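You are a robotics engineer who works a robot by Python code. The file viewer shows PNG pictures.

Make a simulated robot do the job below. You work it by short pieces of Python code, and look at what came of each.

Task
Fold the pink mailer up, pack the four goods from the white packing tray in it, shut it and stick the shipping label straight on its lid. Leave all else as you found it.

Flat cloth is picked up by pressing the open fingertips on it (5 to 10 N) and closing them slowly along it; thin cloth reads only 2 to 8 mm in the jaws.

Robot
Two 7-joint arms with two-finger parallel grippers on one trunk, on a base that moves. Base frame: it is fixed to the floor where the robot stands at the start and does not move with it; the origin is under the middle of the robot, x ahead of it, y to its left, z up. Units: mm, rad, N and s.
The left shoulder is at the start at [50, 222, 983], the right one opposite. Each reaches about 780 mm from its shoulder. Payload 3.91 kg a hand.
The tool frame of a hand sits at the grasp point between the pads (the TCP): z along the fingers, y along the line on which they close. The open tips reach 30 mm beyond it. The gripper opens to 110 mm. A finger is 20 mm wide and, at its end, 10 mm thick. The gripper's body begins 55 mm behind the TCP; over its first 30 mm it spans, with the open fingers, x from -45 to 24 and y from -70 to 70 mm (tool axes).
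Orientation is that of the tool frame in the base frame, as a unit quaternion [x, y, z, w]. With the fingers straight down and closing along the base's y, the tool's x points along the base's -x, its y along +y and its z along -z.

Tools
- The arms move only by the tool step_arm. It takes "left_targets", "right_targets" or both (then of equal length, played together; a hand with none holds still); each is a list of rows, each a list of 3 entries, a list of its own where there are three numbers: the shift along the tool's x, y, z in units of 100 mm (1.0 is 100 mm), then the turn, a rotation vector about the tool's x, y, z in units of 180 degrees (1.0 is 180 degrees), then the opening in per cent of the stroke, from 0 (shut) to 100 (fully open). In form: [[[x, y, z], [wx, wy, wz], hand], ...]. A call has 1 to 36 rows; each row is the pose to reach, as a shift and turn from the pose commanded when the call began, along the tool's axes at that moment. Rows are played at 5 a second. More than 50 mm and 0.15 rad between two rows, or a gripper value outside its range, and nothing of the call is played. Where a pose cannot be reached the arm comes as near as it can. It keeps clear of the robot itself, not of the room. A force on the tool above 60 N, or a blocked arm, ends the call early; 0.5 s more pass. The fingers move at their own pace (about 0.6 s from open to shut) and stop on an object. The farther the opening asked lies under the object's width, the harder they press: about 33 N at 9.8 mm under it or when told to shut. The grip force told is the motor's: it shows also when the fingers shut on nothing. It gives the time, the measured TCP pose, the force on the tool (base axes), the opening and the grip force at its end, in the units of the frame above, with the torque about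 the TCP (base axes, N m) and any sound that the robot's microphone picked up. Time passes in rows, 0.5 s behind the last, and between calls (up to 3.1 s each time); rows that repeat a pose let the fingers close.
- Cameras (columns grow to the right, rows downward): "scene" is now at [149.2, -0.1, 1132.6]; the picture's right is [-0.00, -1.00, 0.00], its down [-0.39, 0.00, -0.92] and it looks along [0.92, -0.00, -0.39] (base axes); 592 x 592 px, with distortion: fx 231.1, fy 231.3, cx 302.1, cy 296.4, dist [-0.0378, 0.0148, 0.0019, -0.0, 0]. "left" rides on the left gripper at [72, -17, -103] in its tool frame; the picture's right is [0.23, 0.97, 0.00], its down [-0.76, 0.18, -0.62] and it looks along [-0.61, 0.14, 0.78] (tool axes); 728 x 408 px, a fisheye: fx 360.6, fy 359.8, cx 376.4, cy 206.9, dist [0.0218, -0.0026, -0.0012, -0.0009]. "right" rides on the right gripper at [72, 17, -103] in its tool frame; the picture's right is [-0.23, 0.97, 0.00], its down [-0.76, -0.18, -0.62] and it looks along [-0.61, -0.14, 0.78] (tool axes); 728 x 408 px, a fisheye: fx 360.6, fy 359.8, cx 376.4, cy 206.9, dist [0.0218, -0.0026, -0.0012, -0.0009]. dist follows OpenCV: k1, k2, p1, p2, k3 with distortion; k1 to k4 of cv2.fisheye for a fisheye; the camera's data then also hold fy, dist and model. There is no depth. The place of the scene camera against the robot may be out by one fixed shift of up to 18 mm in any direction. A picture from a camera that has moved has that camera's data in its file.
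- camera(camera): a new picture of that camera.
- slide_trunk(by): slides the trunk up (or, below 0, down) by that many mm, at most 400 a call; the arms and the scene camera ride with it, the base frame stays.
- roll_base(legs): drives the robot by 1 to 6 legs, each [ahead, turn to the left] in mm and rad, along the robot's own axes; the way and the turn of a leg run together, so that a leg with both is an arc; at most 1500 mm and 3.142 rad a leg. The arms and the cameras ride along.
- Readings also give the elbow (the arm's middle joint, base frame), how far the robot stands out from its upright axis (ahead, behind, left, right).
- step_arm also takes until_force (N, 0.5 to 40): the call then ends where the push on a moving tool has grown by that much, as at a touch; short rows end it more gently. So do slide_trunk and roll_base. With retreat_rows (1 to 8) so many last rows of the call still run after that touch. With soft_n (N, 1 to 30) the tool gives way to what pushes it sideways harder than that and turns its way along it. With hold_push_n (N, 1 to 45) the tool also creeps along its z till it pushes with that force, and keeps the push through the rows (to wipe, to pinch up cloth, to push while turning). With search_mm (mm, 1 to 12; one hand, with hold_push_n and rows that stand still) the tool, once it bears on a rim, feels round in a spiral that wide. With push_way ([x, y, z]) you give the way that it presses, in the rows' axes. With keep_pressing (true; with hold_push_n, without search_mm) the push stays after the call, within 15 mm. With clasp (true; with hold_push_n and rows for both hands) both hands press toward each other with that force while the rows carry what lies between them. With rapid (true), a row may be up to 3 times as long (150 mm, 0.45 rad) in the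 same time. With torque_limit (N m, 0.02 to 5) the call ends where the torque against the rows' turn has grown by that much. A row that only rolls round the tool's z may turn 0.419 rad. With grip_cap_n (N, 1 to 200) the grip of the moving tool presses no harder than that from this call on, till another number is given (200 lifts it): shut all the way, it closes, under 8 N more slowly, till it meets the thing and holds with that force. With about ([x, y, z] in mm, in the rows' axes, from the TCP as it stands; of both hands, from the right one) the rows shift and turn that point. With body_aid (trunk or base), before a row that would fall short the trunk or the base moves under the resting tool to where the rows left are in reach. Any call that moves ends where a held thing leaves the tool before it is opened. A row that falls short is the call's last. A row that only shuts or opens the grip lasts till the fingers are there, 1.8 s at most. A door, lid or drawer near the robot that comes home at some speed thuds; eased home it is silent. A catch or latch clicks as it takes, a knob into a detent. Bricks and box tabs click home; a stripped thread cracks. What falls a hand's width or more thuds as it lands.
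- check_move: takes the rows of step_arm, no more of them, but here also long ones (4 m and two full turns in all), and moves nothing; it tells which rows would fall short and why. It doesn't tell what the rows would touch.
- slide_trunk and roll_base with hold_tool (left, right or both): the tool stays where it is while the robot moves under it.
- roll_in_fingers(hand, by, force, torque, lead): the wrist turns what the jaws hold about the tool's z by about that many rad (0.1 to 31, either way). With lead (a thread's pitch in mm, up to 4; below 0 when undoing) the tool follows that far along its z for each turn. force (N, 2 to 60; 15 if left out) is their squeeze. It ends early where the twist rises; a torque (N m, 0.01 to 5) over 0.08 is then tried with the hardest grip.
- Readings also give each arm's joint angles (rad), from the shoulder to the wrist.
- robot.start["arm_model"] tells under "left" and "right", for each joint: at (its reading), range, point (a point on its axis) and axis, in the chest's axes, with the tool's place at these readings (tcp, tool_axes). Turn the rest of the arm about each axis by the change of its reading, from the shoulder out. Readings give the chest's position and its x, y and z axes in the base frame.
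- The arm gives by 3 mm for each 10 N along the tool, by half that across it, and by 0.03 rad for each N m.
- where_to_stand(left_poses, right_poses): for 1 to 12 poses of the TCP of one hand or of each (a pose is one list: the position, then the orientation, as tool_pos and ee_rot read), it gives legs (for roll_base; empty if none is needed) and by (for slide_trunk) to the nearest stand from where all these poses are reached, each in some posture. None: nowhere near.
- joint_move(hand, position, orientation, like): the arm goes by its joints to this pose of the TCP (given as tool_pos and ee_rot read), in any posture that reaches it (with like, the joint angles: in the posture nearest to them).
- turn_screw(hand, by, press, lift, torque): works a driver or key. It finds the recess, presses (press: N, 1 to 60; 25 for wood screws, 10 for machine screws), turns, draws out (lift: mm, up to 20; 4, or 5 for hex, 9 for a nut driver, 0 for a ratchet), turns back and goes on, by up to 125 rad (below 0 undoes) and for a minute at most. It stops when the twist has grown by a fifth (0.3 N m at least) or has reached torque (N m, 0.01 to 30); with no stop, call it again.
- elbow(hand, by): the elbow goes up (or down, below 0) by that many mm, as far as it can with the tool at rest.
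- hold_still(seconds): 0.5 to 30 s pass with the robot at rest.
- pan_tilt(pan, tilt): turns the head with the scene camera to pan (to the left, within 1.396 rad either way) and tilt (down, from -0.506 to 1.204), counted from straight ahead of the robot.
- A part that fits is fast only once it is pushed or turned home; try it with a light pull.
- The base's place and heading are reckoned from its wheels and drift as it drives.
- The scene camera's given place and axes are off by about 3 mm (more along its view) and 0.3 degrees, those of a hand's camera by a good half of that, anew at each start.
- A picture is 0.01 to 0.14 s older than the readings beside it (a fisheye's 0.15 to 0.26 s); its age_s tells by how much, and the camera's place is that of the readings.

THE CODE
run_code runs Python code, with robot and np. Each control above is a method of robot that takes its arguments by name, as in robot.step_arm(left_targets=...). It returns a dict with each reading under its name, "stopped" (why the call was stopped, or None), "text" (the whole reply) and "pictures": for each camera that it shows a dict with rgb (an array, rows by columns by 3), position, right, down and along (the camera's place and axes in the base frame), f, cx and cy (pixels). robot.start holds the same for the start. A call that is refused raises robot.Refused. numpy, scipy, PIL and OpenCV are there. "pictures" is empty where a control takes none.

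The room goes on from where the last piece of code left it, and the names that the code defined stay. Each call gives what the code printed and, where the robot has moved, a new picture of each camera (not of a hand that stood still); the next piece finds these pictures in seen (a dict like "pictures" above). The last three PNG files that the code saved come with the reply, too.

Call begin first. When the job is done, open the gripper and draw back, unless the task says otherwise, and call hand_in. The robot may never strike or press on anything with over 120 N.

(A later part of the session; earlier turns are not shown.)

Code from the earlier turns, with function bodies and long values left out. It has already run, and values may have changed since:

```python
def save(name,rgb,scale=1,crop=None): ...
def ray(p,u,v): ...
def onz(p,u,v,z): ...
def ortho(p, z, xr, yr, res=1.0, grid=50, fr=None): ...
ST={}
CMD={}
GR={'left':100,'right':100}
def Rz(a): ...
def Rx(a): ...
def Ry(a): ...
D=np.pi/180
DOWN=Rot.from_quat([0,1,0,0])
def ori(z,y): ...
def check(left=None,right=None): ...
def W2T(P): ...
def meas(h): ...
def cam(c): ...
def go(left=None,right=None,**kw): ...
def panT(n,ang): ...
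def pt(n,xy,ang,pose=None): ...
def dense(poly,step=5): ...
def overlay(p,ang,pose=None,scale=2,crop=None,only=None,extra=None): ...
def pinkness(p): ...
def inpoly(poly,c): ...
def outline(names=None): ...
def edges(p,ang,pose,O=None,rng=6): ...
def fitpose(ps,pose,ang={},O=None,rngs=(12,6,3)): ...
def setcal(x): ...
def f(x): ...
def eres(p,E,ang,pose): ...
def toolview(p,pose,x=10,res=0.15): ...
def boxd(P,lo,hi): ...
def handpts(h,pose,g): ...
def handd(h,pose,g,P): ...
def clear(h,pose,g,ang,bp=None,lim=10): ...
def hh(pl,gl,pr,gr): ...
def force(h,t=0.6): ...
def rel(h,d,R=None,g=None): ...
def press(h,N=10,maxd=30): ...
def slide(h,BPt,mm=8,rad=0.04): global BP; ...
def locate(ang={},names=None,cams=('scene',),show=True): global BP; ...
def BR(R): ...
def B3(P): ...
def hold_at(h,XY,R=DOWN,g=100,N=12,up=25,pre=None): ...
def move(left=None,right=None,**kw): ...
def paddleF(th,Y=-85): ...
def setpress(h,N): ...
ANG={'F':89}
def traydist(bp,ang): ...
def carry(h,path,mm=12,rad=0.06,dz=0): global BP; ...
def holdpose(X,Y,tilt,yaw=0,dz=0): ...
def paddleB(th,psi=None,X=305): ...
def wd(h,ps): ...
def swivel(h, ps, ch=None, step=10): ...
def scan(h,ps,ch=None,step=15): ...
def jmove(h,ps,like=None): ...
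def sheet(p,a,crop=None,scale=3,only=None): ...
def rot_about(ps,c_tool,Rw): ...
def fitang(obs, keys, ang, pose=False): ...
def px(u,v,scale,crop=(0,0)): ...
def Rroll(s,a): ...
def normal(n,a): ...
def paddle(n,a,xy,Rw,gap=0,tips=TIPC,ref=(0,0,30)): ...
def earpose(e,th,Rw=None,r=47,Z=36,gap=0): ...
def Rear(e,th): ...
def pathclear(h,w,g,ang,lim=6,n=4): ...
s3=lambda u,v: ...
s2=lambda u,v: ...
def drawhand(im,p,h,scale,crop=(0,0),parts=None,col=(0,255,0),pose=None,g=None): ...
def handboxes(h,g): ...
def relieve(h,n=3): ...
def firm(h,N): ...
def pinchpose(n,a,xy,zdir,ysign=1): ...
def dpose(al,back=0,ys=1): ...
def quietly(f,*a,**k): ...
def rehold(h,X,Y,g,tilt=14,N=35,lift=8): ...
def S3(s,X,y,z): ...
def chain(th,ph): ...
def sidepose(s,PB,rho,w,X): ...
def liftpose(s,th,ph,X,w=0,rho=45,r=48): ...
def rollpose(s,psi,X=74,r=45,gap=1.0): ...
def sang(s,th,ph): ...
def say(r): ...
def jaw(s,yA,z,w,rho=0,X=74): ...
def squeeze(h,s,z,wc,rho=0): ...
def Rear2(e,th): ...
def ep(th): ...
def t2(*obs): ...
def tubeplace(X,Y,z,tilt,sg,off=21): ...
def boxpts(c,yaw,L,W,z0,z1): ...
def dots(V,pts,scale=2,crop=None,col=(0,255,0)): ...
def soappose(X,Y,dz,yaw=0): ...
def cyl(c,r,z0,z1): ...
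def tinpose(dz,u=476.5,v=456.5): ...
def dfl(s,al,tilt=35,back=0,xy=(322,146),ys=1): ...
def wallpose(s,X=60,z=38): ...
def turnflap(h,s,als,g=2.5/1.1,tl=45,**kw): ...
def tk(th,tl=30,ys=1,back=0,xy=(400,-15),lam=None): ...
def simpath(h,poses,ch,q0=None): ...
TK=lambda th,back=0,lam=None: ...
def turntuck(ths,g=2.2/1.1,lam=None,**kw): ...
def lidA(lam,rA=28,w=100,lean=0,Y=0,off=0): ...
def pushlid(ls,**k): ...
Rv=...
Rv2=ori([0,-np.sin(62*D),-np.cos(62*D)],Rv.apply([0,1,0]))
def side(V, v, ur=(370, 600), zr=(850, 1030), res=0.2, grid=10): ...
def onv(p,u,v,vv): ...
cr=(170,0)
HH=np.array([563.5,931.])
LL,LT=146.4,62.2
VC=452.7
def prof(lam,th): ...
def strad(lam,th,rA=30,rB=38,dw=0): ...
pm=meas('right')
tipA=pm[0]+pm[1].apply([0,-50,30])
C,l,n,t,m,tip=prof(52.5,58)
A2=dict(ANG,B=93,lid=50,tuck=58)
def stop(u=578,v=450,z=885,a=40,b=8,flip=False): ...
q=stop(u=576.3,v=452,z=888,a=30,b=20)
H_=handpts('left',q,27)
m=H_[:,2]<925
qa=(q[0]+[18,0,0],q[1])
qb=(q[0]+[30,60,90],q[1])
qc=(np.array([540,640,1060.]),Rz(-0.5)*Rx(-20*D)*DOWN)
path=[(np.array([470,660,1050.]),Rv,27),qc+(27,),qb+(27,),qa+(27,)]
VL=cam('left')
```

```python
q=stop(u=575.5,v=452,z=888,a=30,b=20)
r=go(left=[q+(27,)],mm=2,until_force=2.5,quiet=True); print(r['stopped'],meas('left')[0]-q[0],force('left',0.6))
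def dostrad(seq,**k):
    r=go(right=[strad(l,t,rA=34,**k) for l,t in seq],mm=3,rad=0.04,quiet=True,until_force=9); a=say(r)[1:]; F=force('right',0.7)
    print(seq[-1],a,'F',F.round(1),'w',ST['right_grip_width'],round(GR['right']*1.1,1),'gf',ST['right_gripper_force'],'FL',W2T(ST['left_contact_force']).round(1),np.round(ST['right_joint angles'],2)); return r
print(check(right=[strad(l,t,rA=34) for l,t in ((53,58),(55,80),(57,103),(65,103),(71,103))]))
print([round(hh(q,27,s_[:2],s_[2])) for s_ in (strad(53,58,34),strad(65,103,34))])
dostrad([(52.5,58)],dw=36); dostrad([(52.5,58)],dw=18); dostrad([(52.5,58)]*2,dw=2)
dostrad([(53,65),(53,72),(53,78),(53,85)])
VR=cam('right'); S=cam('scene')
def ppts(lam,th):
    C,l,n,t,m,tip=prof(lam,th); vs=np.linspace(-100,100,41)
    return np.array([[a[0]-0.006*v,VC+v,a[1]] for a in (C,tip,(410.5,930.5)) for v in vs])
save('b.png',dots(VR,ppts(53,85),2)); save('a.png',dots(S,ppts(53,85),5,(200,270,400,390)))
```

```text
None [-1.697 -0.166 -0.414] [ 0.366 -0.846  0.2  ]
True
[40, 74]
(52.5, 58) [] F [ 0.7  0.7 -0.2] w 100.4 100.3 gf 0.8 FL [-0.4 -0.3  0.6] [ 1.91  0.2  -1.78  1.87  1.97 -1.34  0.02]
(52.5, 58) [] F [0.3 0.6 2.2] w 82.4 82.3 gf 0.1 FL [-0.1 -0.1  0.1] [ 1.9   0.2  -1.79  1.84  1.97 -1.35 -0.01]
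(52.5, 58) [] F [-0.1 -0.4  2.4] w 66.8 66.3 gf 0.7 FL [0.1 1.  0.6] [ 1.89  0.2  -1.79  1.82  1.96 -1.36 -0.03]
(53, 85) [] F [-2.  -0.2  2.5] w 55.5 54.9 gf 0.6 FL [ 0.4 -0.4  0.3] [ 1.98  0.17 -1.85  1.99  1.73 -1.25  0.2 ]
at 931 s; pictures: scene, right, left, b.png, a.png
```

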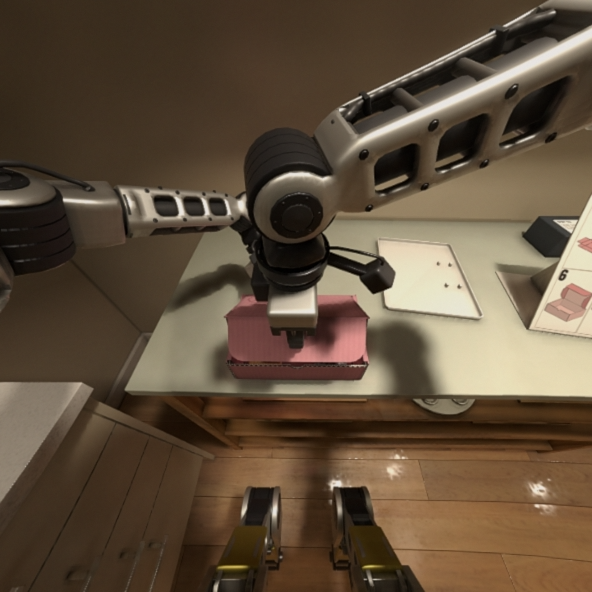

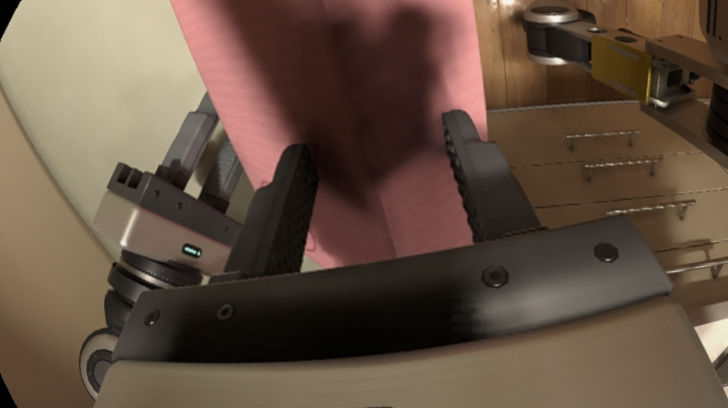

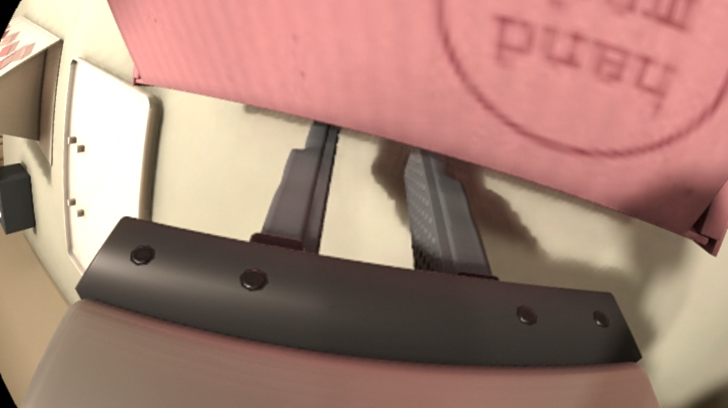

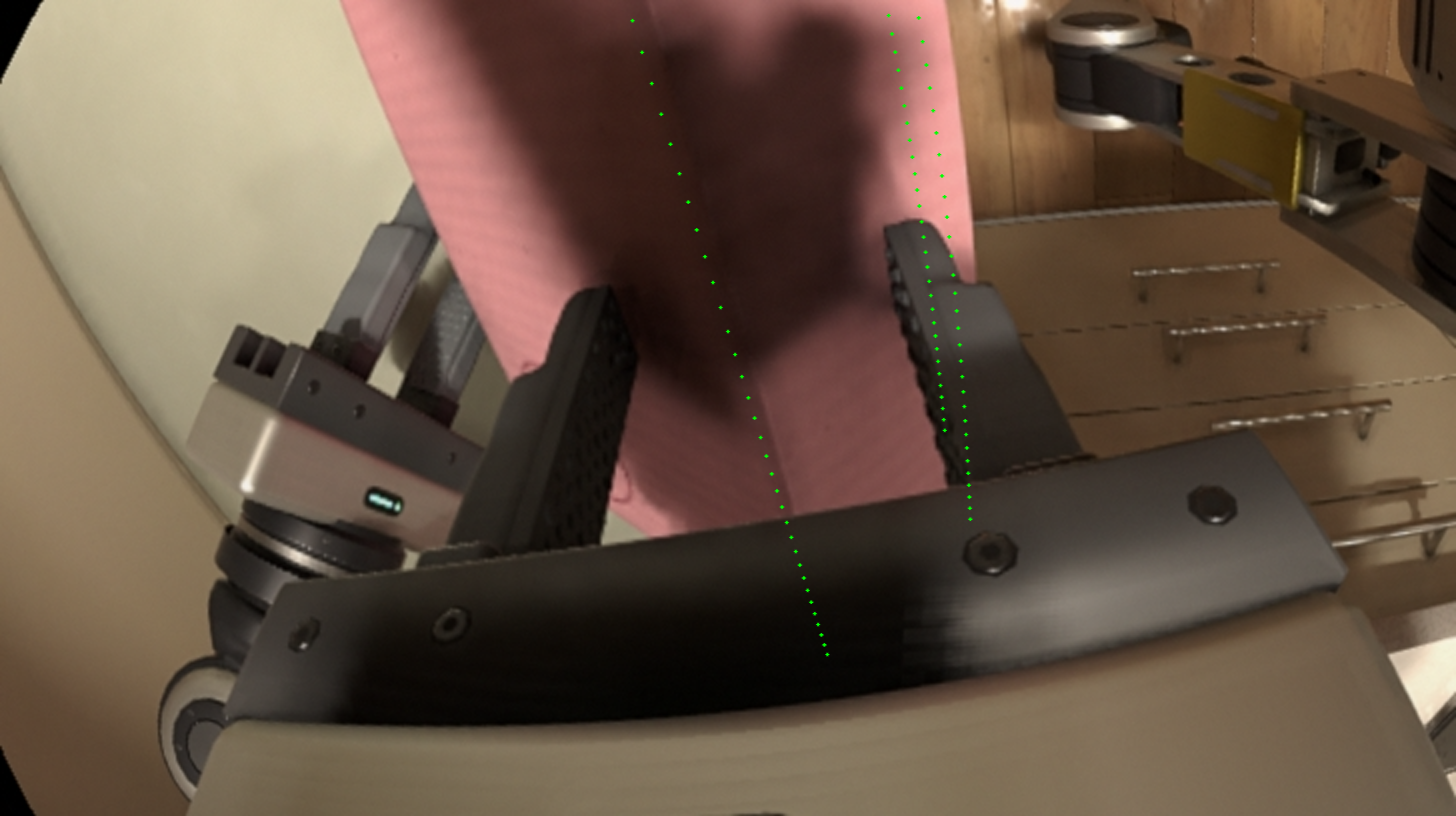

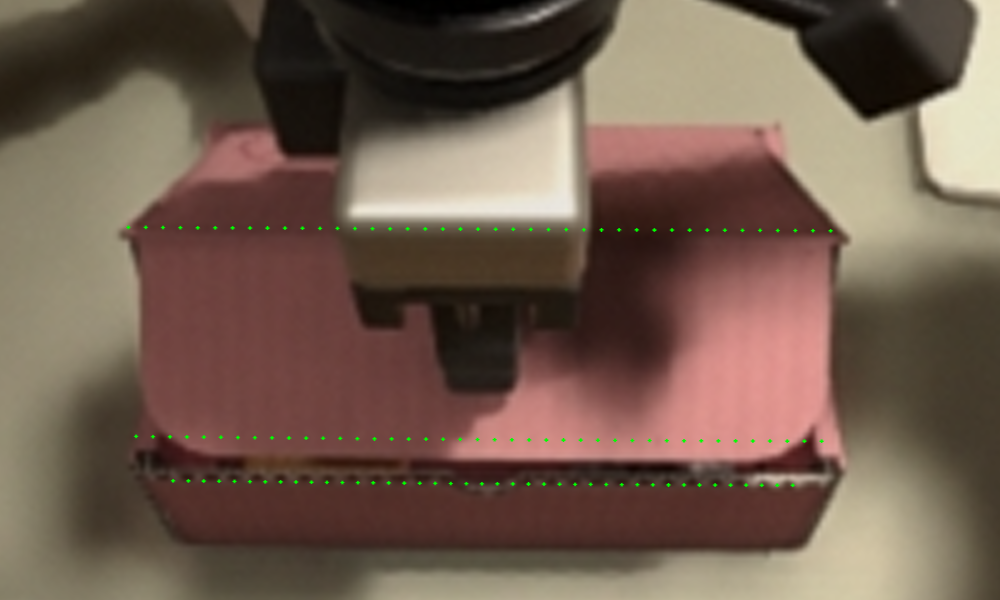

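```python
def ray2(p,u,v):
    o,d=ray(p,u,v); return o[[0,2]],d[[0,2]]/np.linalg.norm(d[[0,2]])
def isect(a,b):
    s=np.linalg.solve(np.c_[a[1],-b[1]],b[0]-a[0]); return a[0]+s[0]*a[1]
cr=(200,270)
print(S['position'],VR['position'])
for dv in (0,8):
    print('tip',isect(ray2(S,*px(490,461+dv,5,cr)),ray2(VR,*px(968,190,2))),'crease',isect(ray2(S,*px(490,236+dv,5,cr)),ray2(VR,*px(722,250,2))))
print(prof(53,85)[0],prof(53,85)[5]); pm=meas('right'); w=ST['right_grip_width']
print(pm[0]+pm[1].apply([0,w/2,30]),pm[0]+pm[1].apply([0,-w/2,30]))
print(onz(S,*px(400,476,5,cr),930.5),onz(S,*px(490,546,5,cr),859.5))
```

```text
[ 251.716  438.381 1283.983] [ 412.23   383.902 1122.892]
tip [399.366 970.476] crease [ 443.11  1020.457]
tip [398.988 965.992] crease [ 445.109 1013.825]
[ 446.58  1019.106] [404.96  972.882]
[420.344 452.176 992.099] [475.293 452.51  999.896]
[412.607 479.13  930.5  ] [417.827 451.581 859.5  ]
at 931 s; pictures: none, as the robot has not moved
```

```python
HH=np.array([563,931.]); LL,LT=147.3,65.5
for lam,th in ((55,95),(56,106),(60,106),(64,106),(70,105)): print(lam,th,prof(lam,th)[5].round(1),(lambda q:(q[0]+q[1].apply([0,q[2]*.55+10,30])).round(1))(strad(lam,th,34)))
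dostrad([(54,90),(54,96),(54,101),(55,106)])
dostrad([(57,106),(60,106)])
VR=cam('right'); S=cam('scene')
save('b.png',dots(VR,ppts(60,106),2)); save('a.png',dots(S,ppts(60,106),5,(200,270,400,390)))
```

```text
55 95 [409.6 958.8] [412.6 452.5 980.5]
56 106 [420.6 951.1] [418.7 452.5 973.7]
60 106 [419.6 941.1] [416.1 452.5 963.5]
64 106 [419.2 931.1] [414.2 452.5 953.2]
70 105 [418.9 916.1] [411.9 452.5 937.7]
(55, 106) [] F [-3.7 -1.4  2.3] w 46.1 45.5 gf 1.0 FL [ 1.  -0.3  0.8] [ 2.06  0.08 -1.92  2.13  1.48 -1.23  0.48]
(60, 106) [] F [-2.4  0.8  2.3] w 46.2 45.5 gf 1.5 FL [1.2 0.  0.3] [ 2.06  0.03 -1.96  2.19  1.36 -1.25  0.62]
at 936 s; pictures: scene, right, b.png, a.png
```

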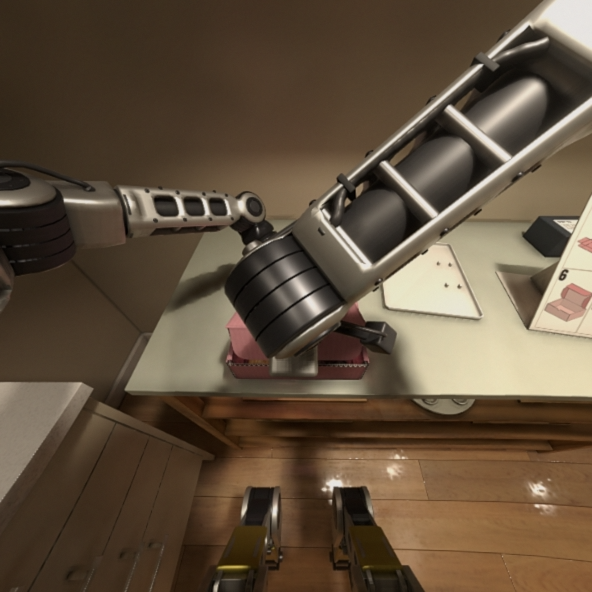

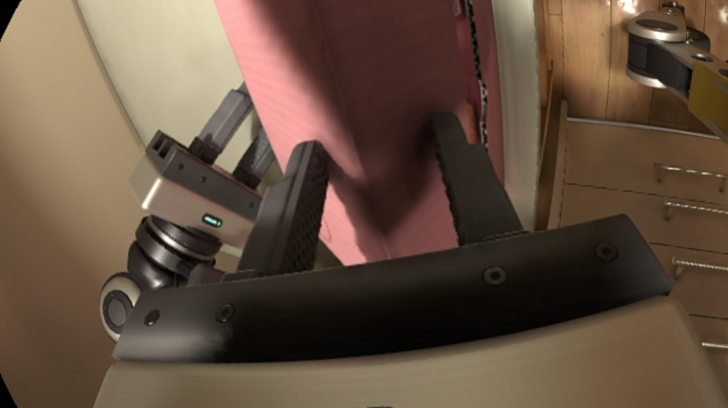

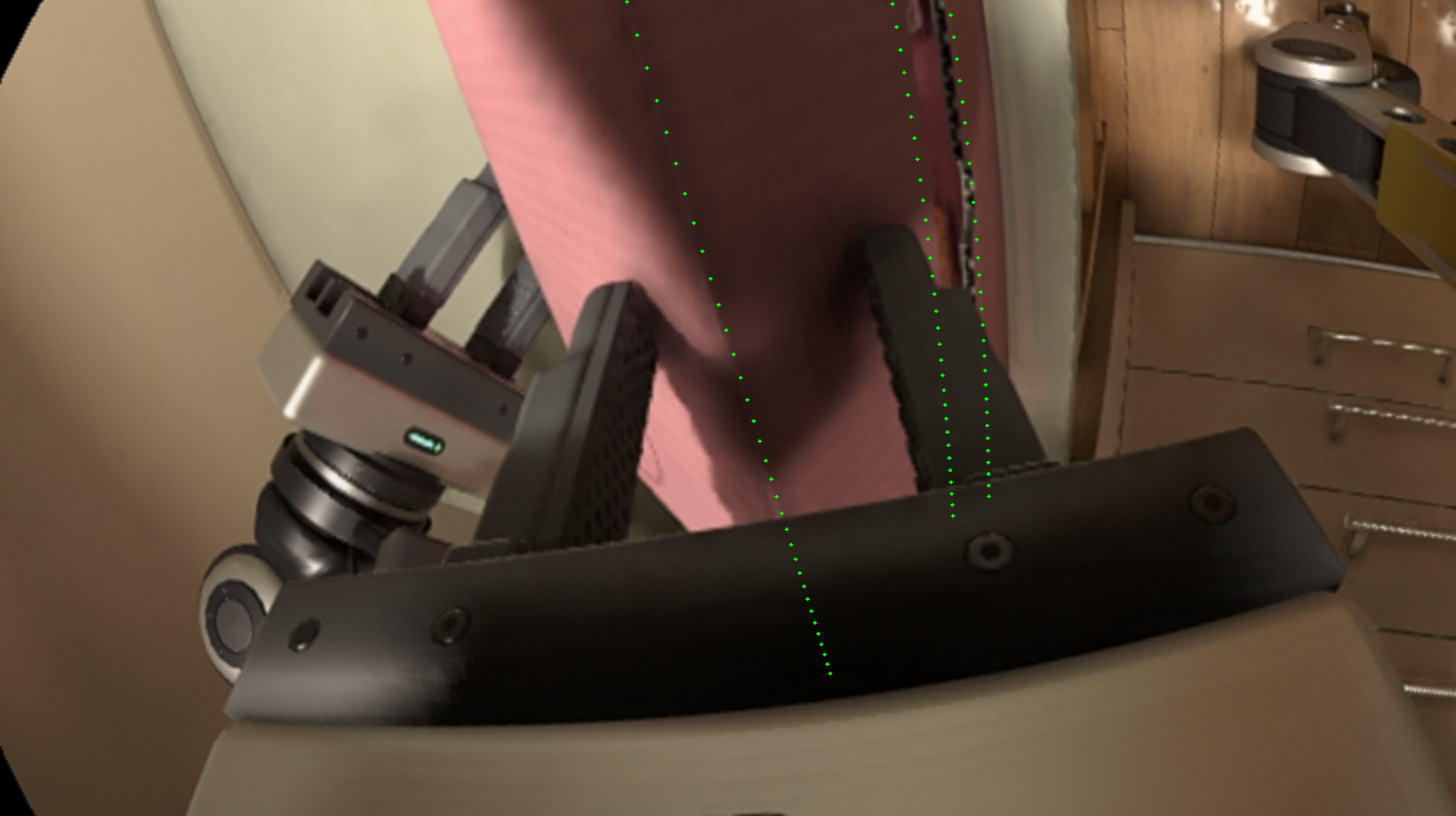

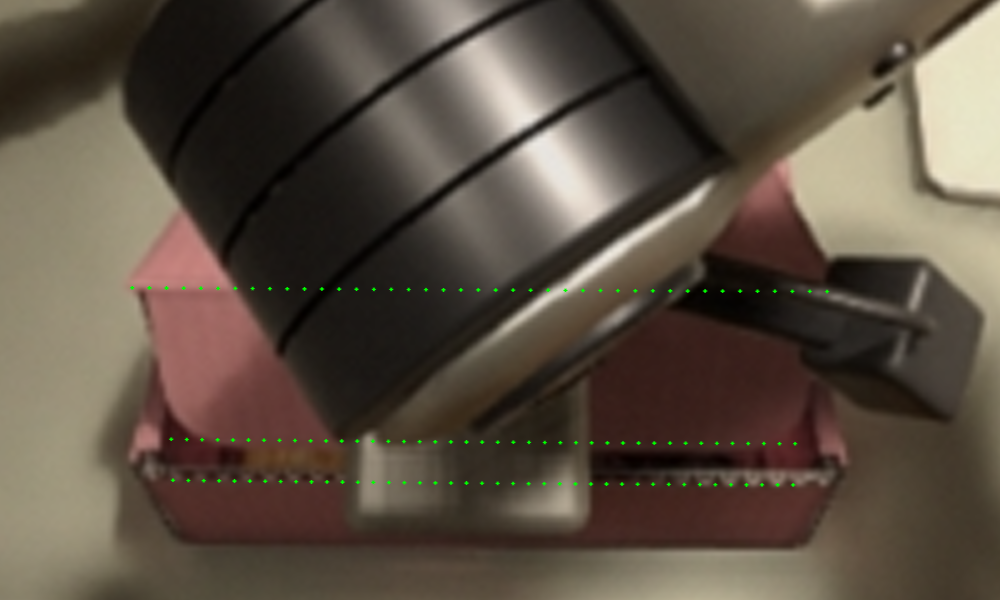

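```python
dostrad([(60,108.5)]*2)
for l in (62,64,66,68):
    r=dostrad([(l,108.5)])
    if ST['right_contact_force'][2]>6 or r['stopped']: break
VR=cam('right'); S=cam('scene')
save('b.png',dots(VR,ppts(l,108.5),2)); save('a.png',S['rgb'],5,(200,270,400,390))
```

```text
(60, 108.5) [] F [-3.6  1.   1.5] w 44.3 44.3 gf 1.2 FL [ 2.3 -0.4  0.6] [ 2.06  0.02 -1.96  2.2   1.34 -1.26  0.65]
(62, 108.5) [] F [-2.7 -0.3  1. ] w 44.7 44.3 gf 0.9 FL [ 1.3  0.5 -0.5] [ 2.06 -0.01 -1.98  2.21  1.29 -1.28  0.71]
(64, 108.5) [] F [-2.3 -0.1  1. ] w 44.7 44.3 gf 1.9 FL [ 0.6 -0.9  1.2] [ 2.06 -0.04 -1.99  2.22  1.25 -1.3   0.76]
(66, 108.5) [] F [-3.3 -0.2  1.8] w 44.4 44.3 gf 1.4 FL [1.5 0.4 0.3] [ 2.05 -0.08 -2.01  2.23  1.22 -1.32  0.81]
(68, 108.5) [] F [-1.5  0.7  1.4] w 44.8 44.3 gf 1.6 FL [ 1.3 -0.6  0. ] [ 2.06 -0.11 -2.03  2.24  1.19 -1.33  0.87]
at 943 s; pictures: scene, right, b.png, a.png
```

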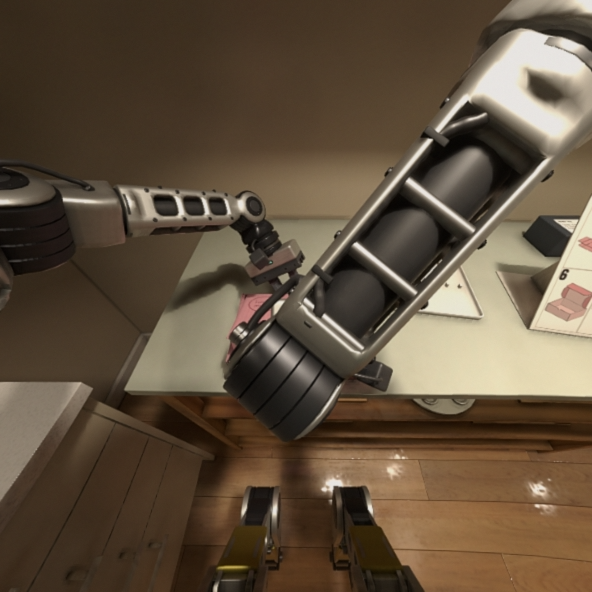

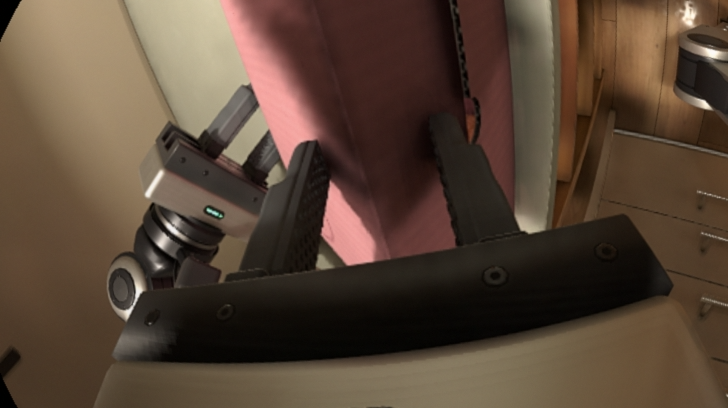

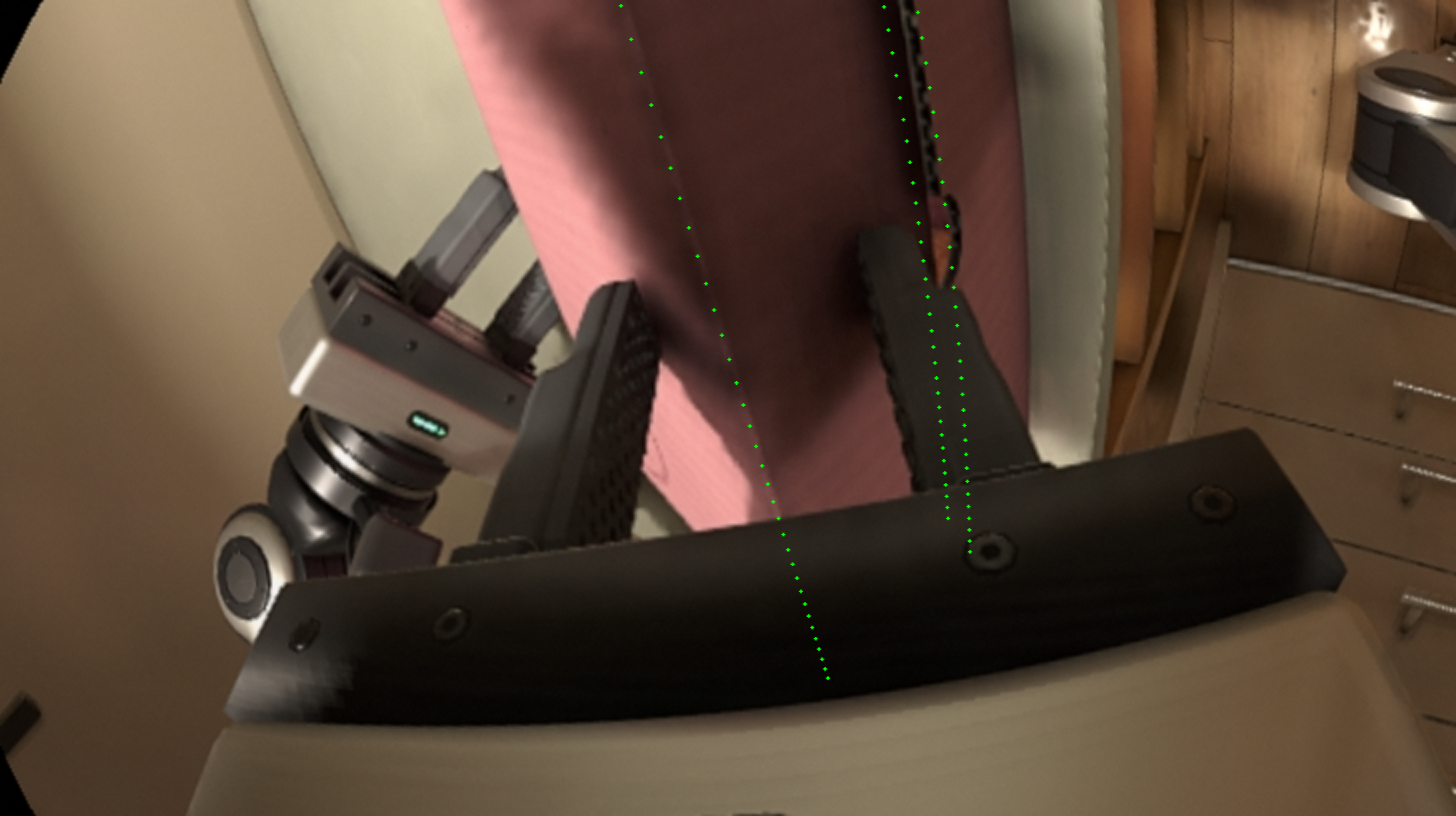

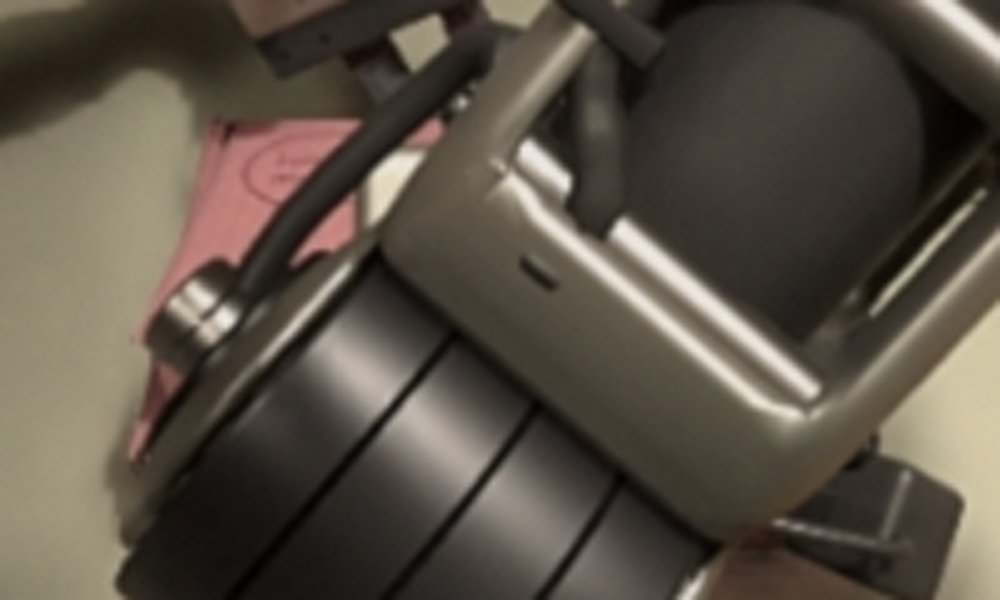

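```python
dostrad([(70.5,108)])
def onlyA(lam,lean,w,rA=34,dn=0):
    C,l,n,t,m,tip=prof(lam,90); PA=C-rA*l+(1.3-dn)*n; e=np.array([np.cos(lean*D),np.sin(lean*D)]); R=Ry(-lean*D)*Rz(np.pi/2+0.006)*DOWN; M=PA-e*w/2
    return np.array([M[0],VC,M[1]])-R.apply([0,0,30]),R,w/1.1
def doA(seq,uf=8):
    r=go(right=[onlyA(*s_) for s_ in seq],mm=3,rad=0.05,quiet=True,until_force=uf); a=say(r)[1:]; F=force('right',0.7)
    print(seq[-1],a,'F',F.round(1),'w',ST['right_grip_width'],'FL',W2T(ST['left_contact_force']).round(1),np.round(ST['right_joint angles'],2)); return r
q=strad(70.5,108,34); print(np.degrees(np.arcsin(q[1].apply([0,0,1])[0])))
doA([(70.5,36,45),(70.5,30,48),(70.5,22,52),(70.5,10,60),(70.5,5,70)])
VR=cam('right'); S=cam('scene')
save('b.png',dots(VR,ppts(70.5,100),2)); save('a.png',S['rgb'],5,(200,270,400,390))
```

```text
(70.5, 108) [] F [-2.4 -0.1  2.1] w 44.5 44.5 gf 1.3 FL [ 0.5 -0.2 -0.1] [ 2.05 -0.15 -2.05  2.25  1.14 -1.36  0.93]
38.66635584986613
(70.5, 5, 70) [] F [ 1.4 -0.1  1.3] w 69.8 FL [ 0.7  0.  -0.4] [ 1.94  0.14 -1.89  2.04  1.71 -1.2   0.26]
at 949 s; pictures: scene, right, b.png, a.png
```

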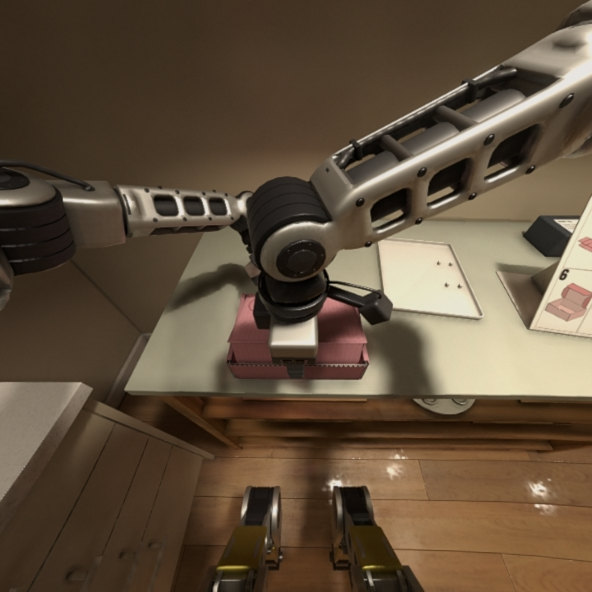

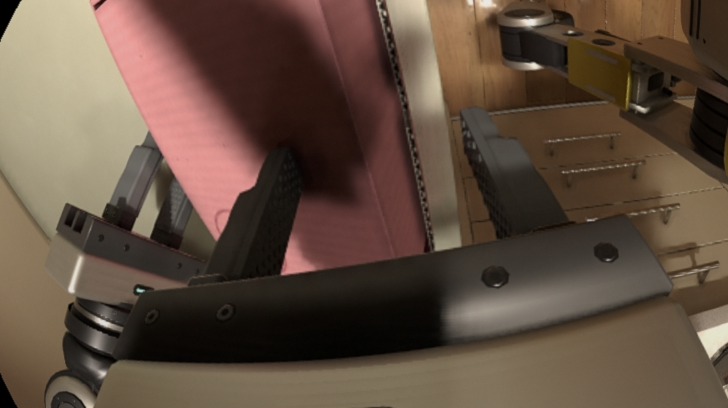

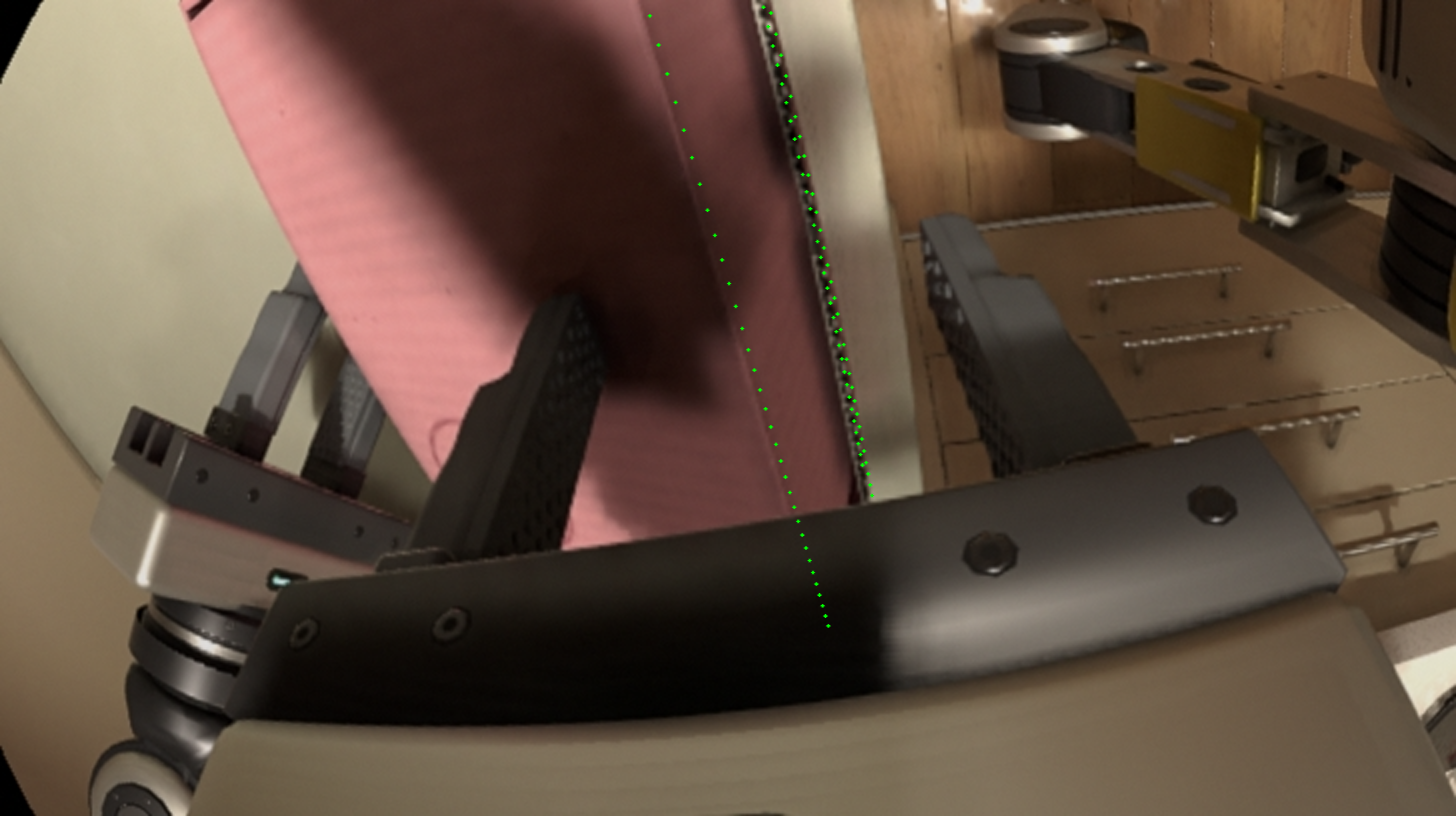

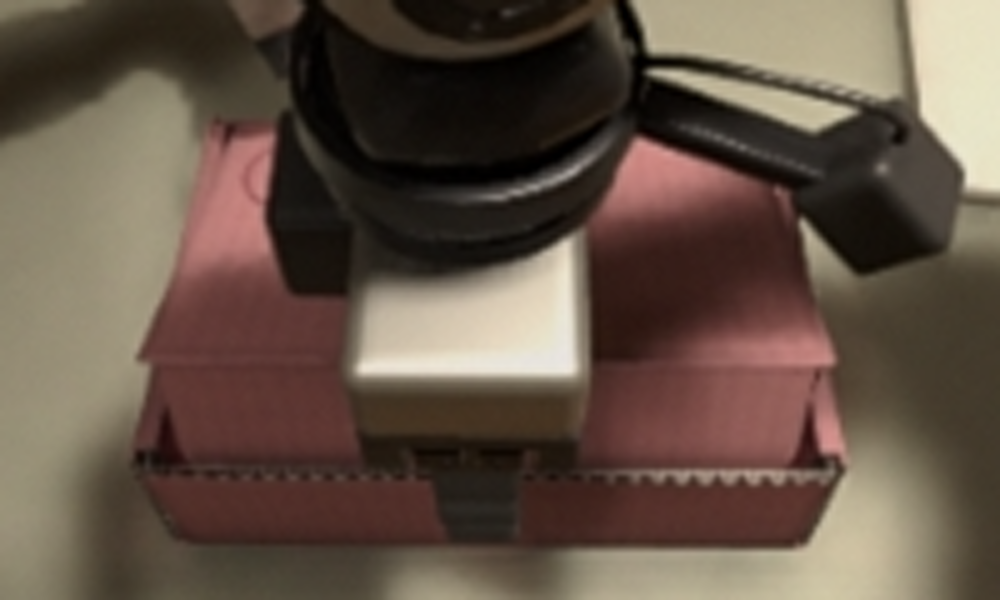

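```python
for seq in ([(74,5,70),(78,4,70)],[(82,3,70),(85,2,70)],[(88,2,70)],[(90,2,70)]):
    r=doA(seq,uf=8)
    if r['stopped']: break
print(meas('right')[0])
VR=cam('right'); S=cam('scene')
save('b.png',dots(VR,ppts(seq[-1][0],90),2)); save('a.png',S['rgb'],5,(200,270,400,390))
```

```text
(78, 4, 70) [] F [ 0.9 -0.1  0.6] w 69.7 FL [-0.   0.2 -1. ] [ 1.92  0.13 -1.92  2.04  1.69 -1.18  0.27]
(85, 2, 70) [] F [ 0.1 -0.2  1.1] w 69.6 FL [ 0.7 -0.8 -0.9] [ 1.89  0.13 -1.94  2.02  1.7  -1.16  0.24]
(88, 2, 70) [] F [-0.7  0.1  1.4] w 69.6 FL [-0.1  0.3 -0.3] [ 1.87  0.13 -1.95  2.01  1.69 -1.15  0.25]
(90, 2, 70) [] F [-1.1 -0.1  0.9] w 69.6 FL [ 0.1 -0.1  0.2] [ 1.87  0.12 -1.96  2.01  1.67 -1.14  0.25]
[415.415 453.93  960.4  ]
at 956 s; pictures: scene, right, b.png, a.png
```

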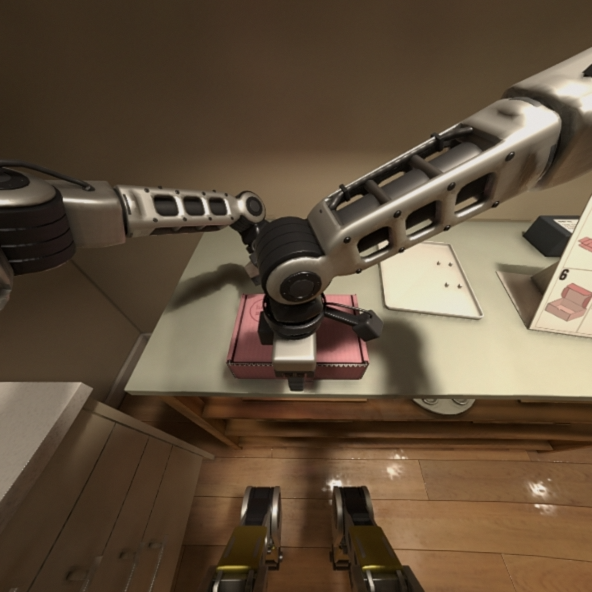

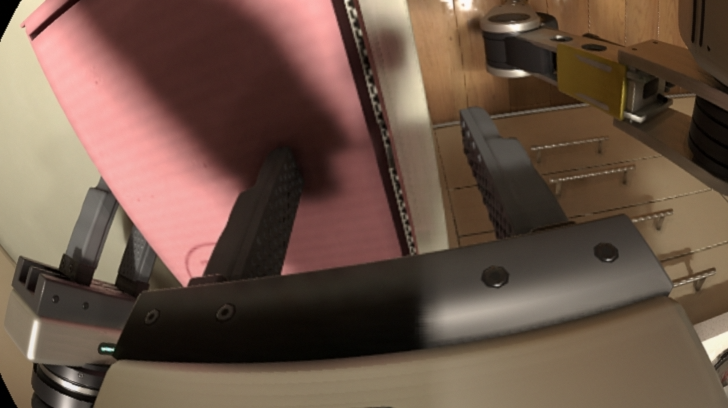

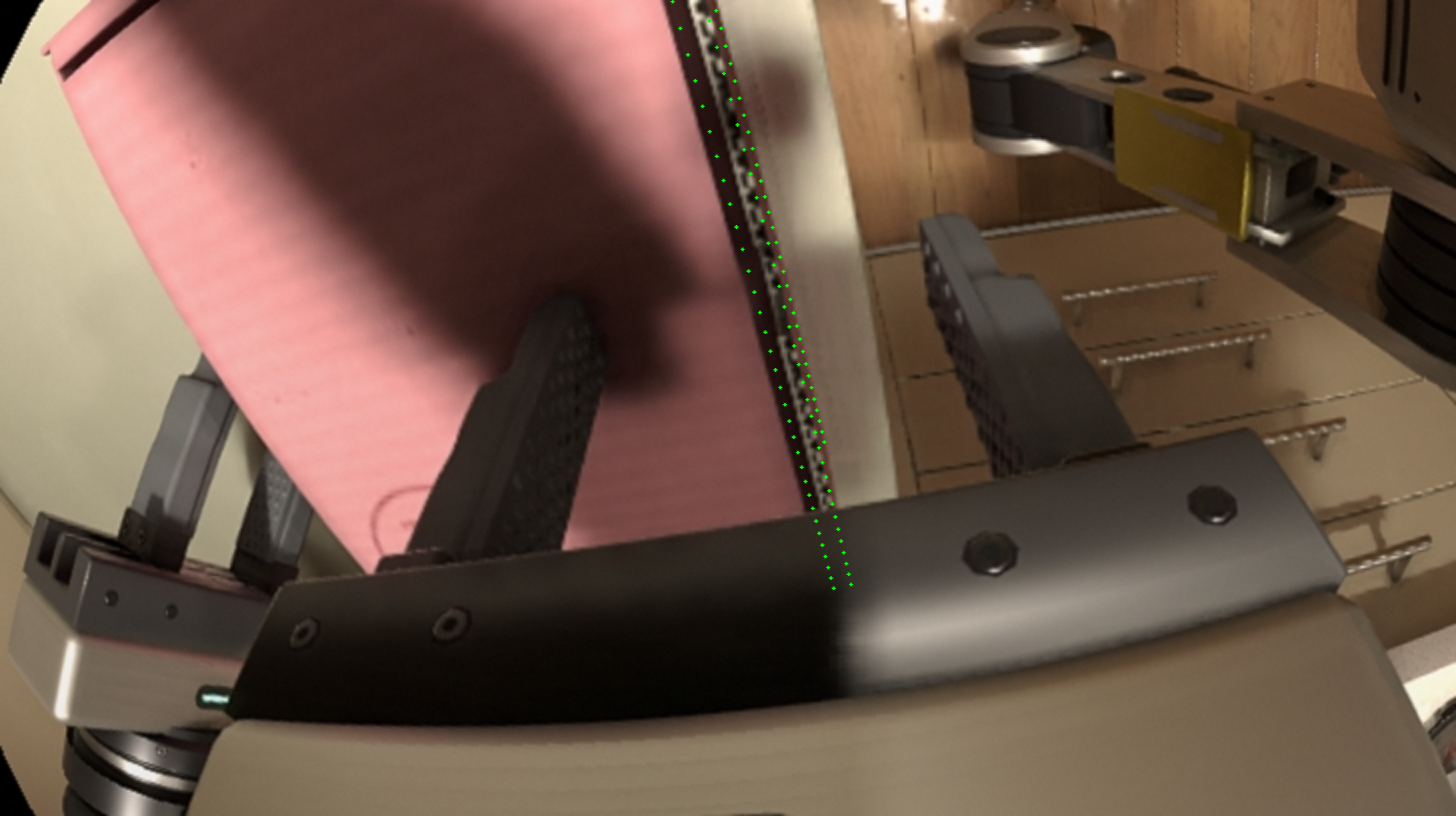

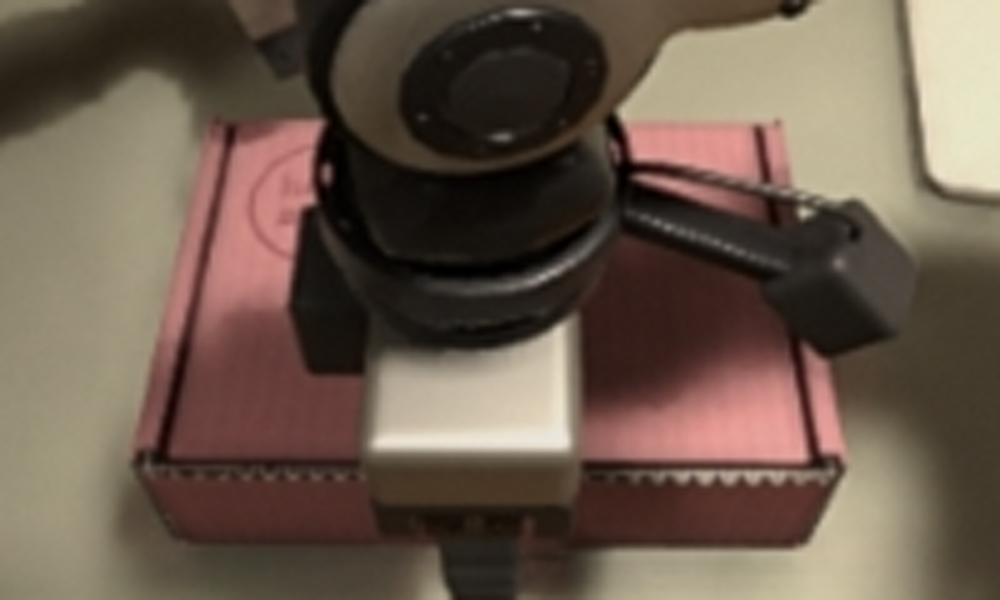

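```python
r=go(right=[onlyA(92.5,2,70)],mm=0.7,quiet=True,until_force=3); print(say(r)[1:],force('right',0.8),meas('right')[0])
p0,R0=CMD['right']
r=go(right=[(p0+[0,0,10],R0)],mm=2,quiet=True); print(say(r)[1:],force('right',0.8))
go(right=[(p0+[0,0,70],R0),(np.array([440,230,1060.]),Rz(0.5)*DOWN)],mm=15,quiet=True)
go(left=[qa+(27,),qb+(27,),qc+(60,),(np.array([480,650,1010.]),Rv,100),(np.array([485,635,940.]),Rv2,100)][:4],mm=18,quiet=True)
force('left',1.0)
VL=cam('left'); S=cam('scene')
save('a.png',S['rgb'],5,(200,270,400,390)); save('b.png',VL['rgb'],2)
```

```text
t=957.5 stopped=stopped in row 4 (right hand): the force on the tool changed by as much as was asked; the commanded pose now lies on the row's line, as far along as the tool got
  l p=[584.2, 466.7, 911.6] F=[2.5, -0.1, -0.4] T=[-0.03, -0.02, 0.0] w=29.8 gf=0.1 q=[1.52, 0.32, -1.95, 1.14, 2.36, -1.18, 0.44]
  r p=[414.4, 452.5, 959.1] F=[-0.5, -0.1, 1.1] T=[0.02, -0.03, 0.01] w=69.6 gf=0.0 q=[1.86, 0.12, -1.96, 2.01, 1.67, -1.14, 0.26]
  >>stops so far: 1
["stopped in row 4 (right hand): the force on the tool changed by as much as was asked; the commanded pose now lies on the row's line, as far along as the tool got"] [-0.898  0.439  1.8  ] [414.363 452.507 959.2  ]
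[] [ 0.679 -0.888 -0.6  ]
at 972 s; pictures: scene, right, left, a.png, b.png
```

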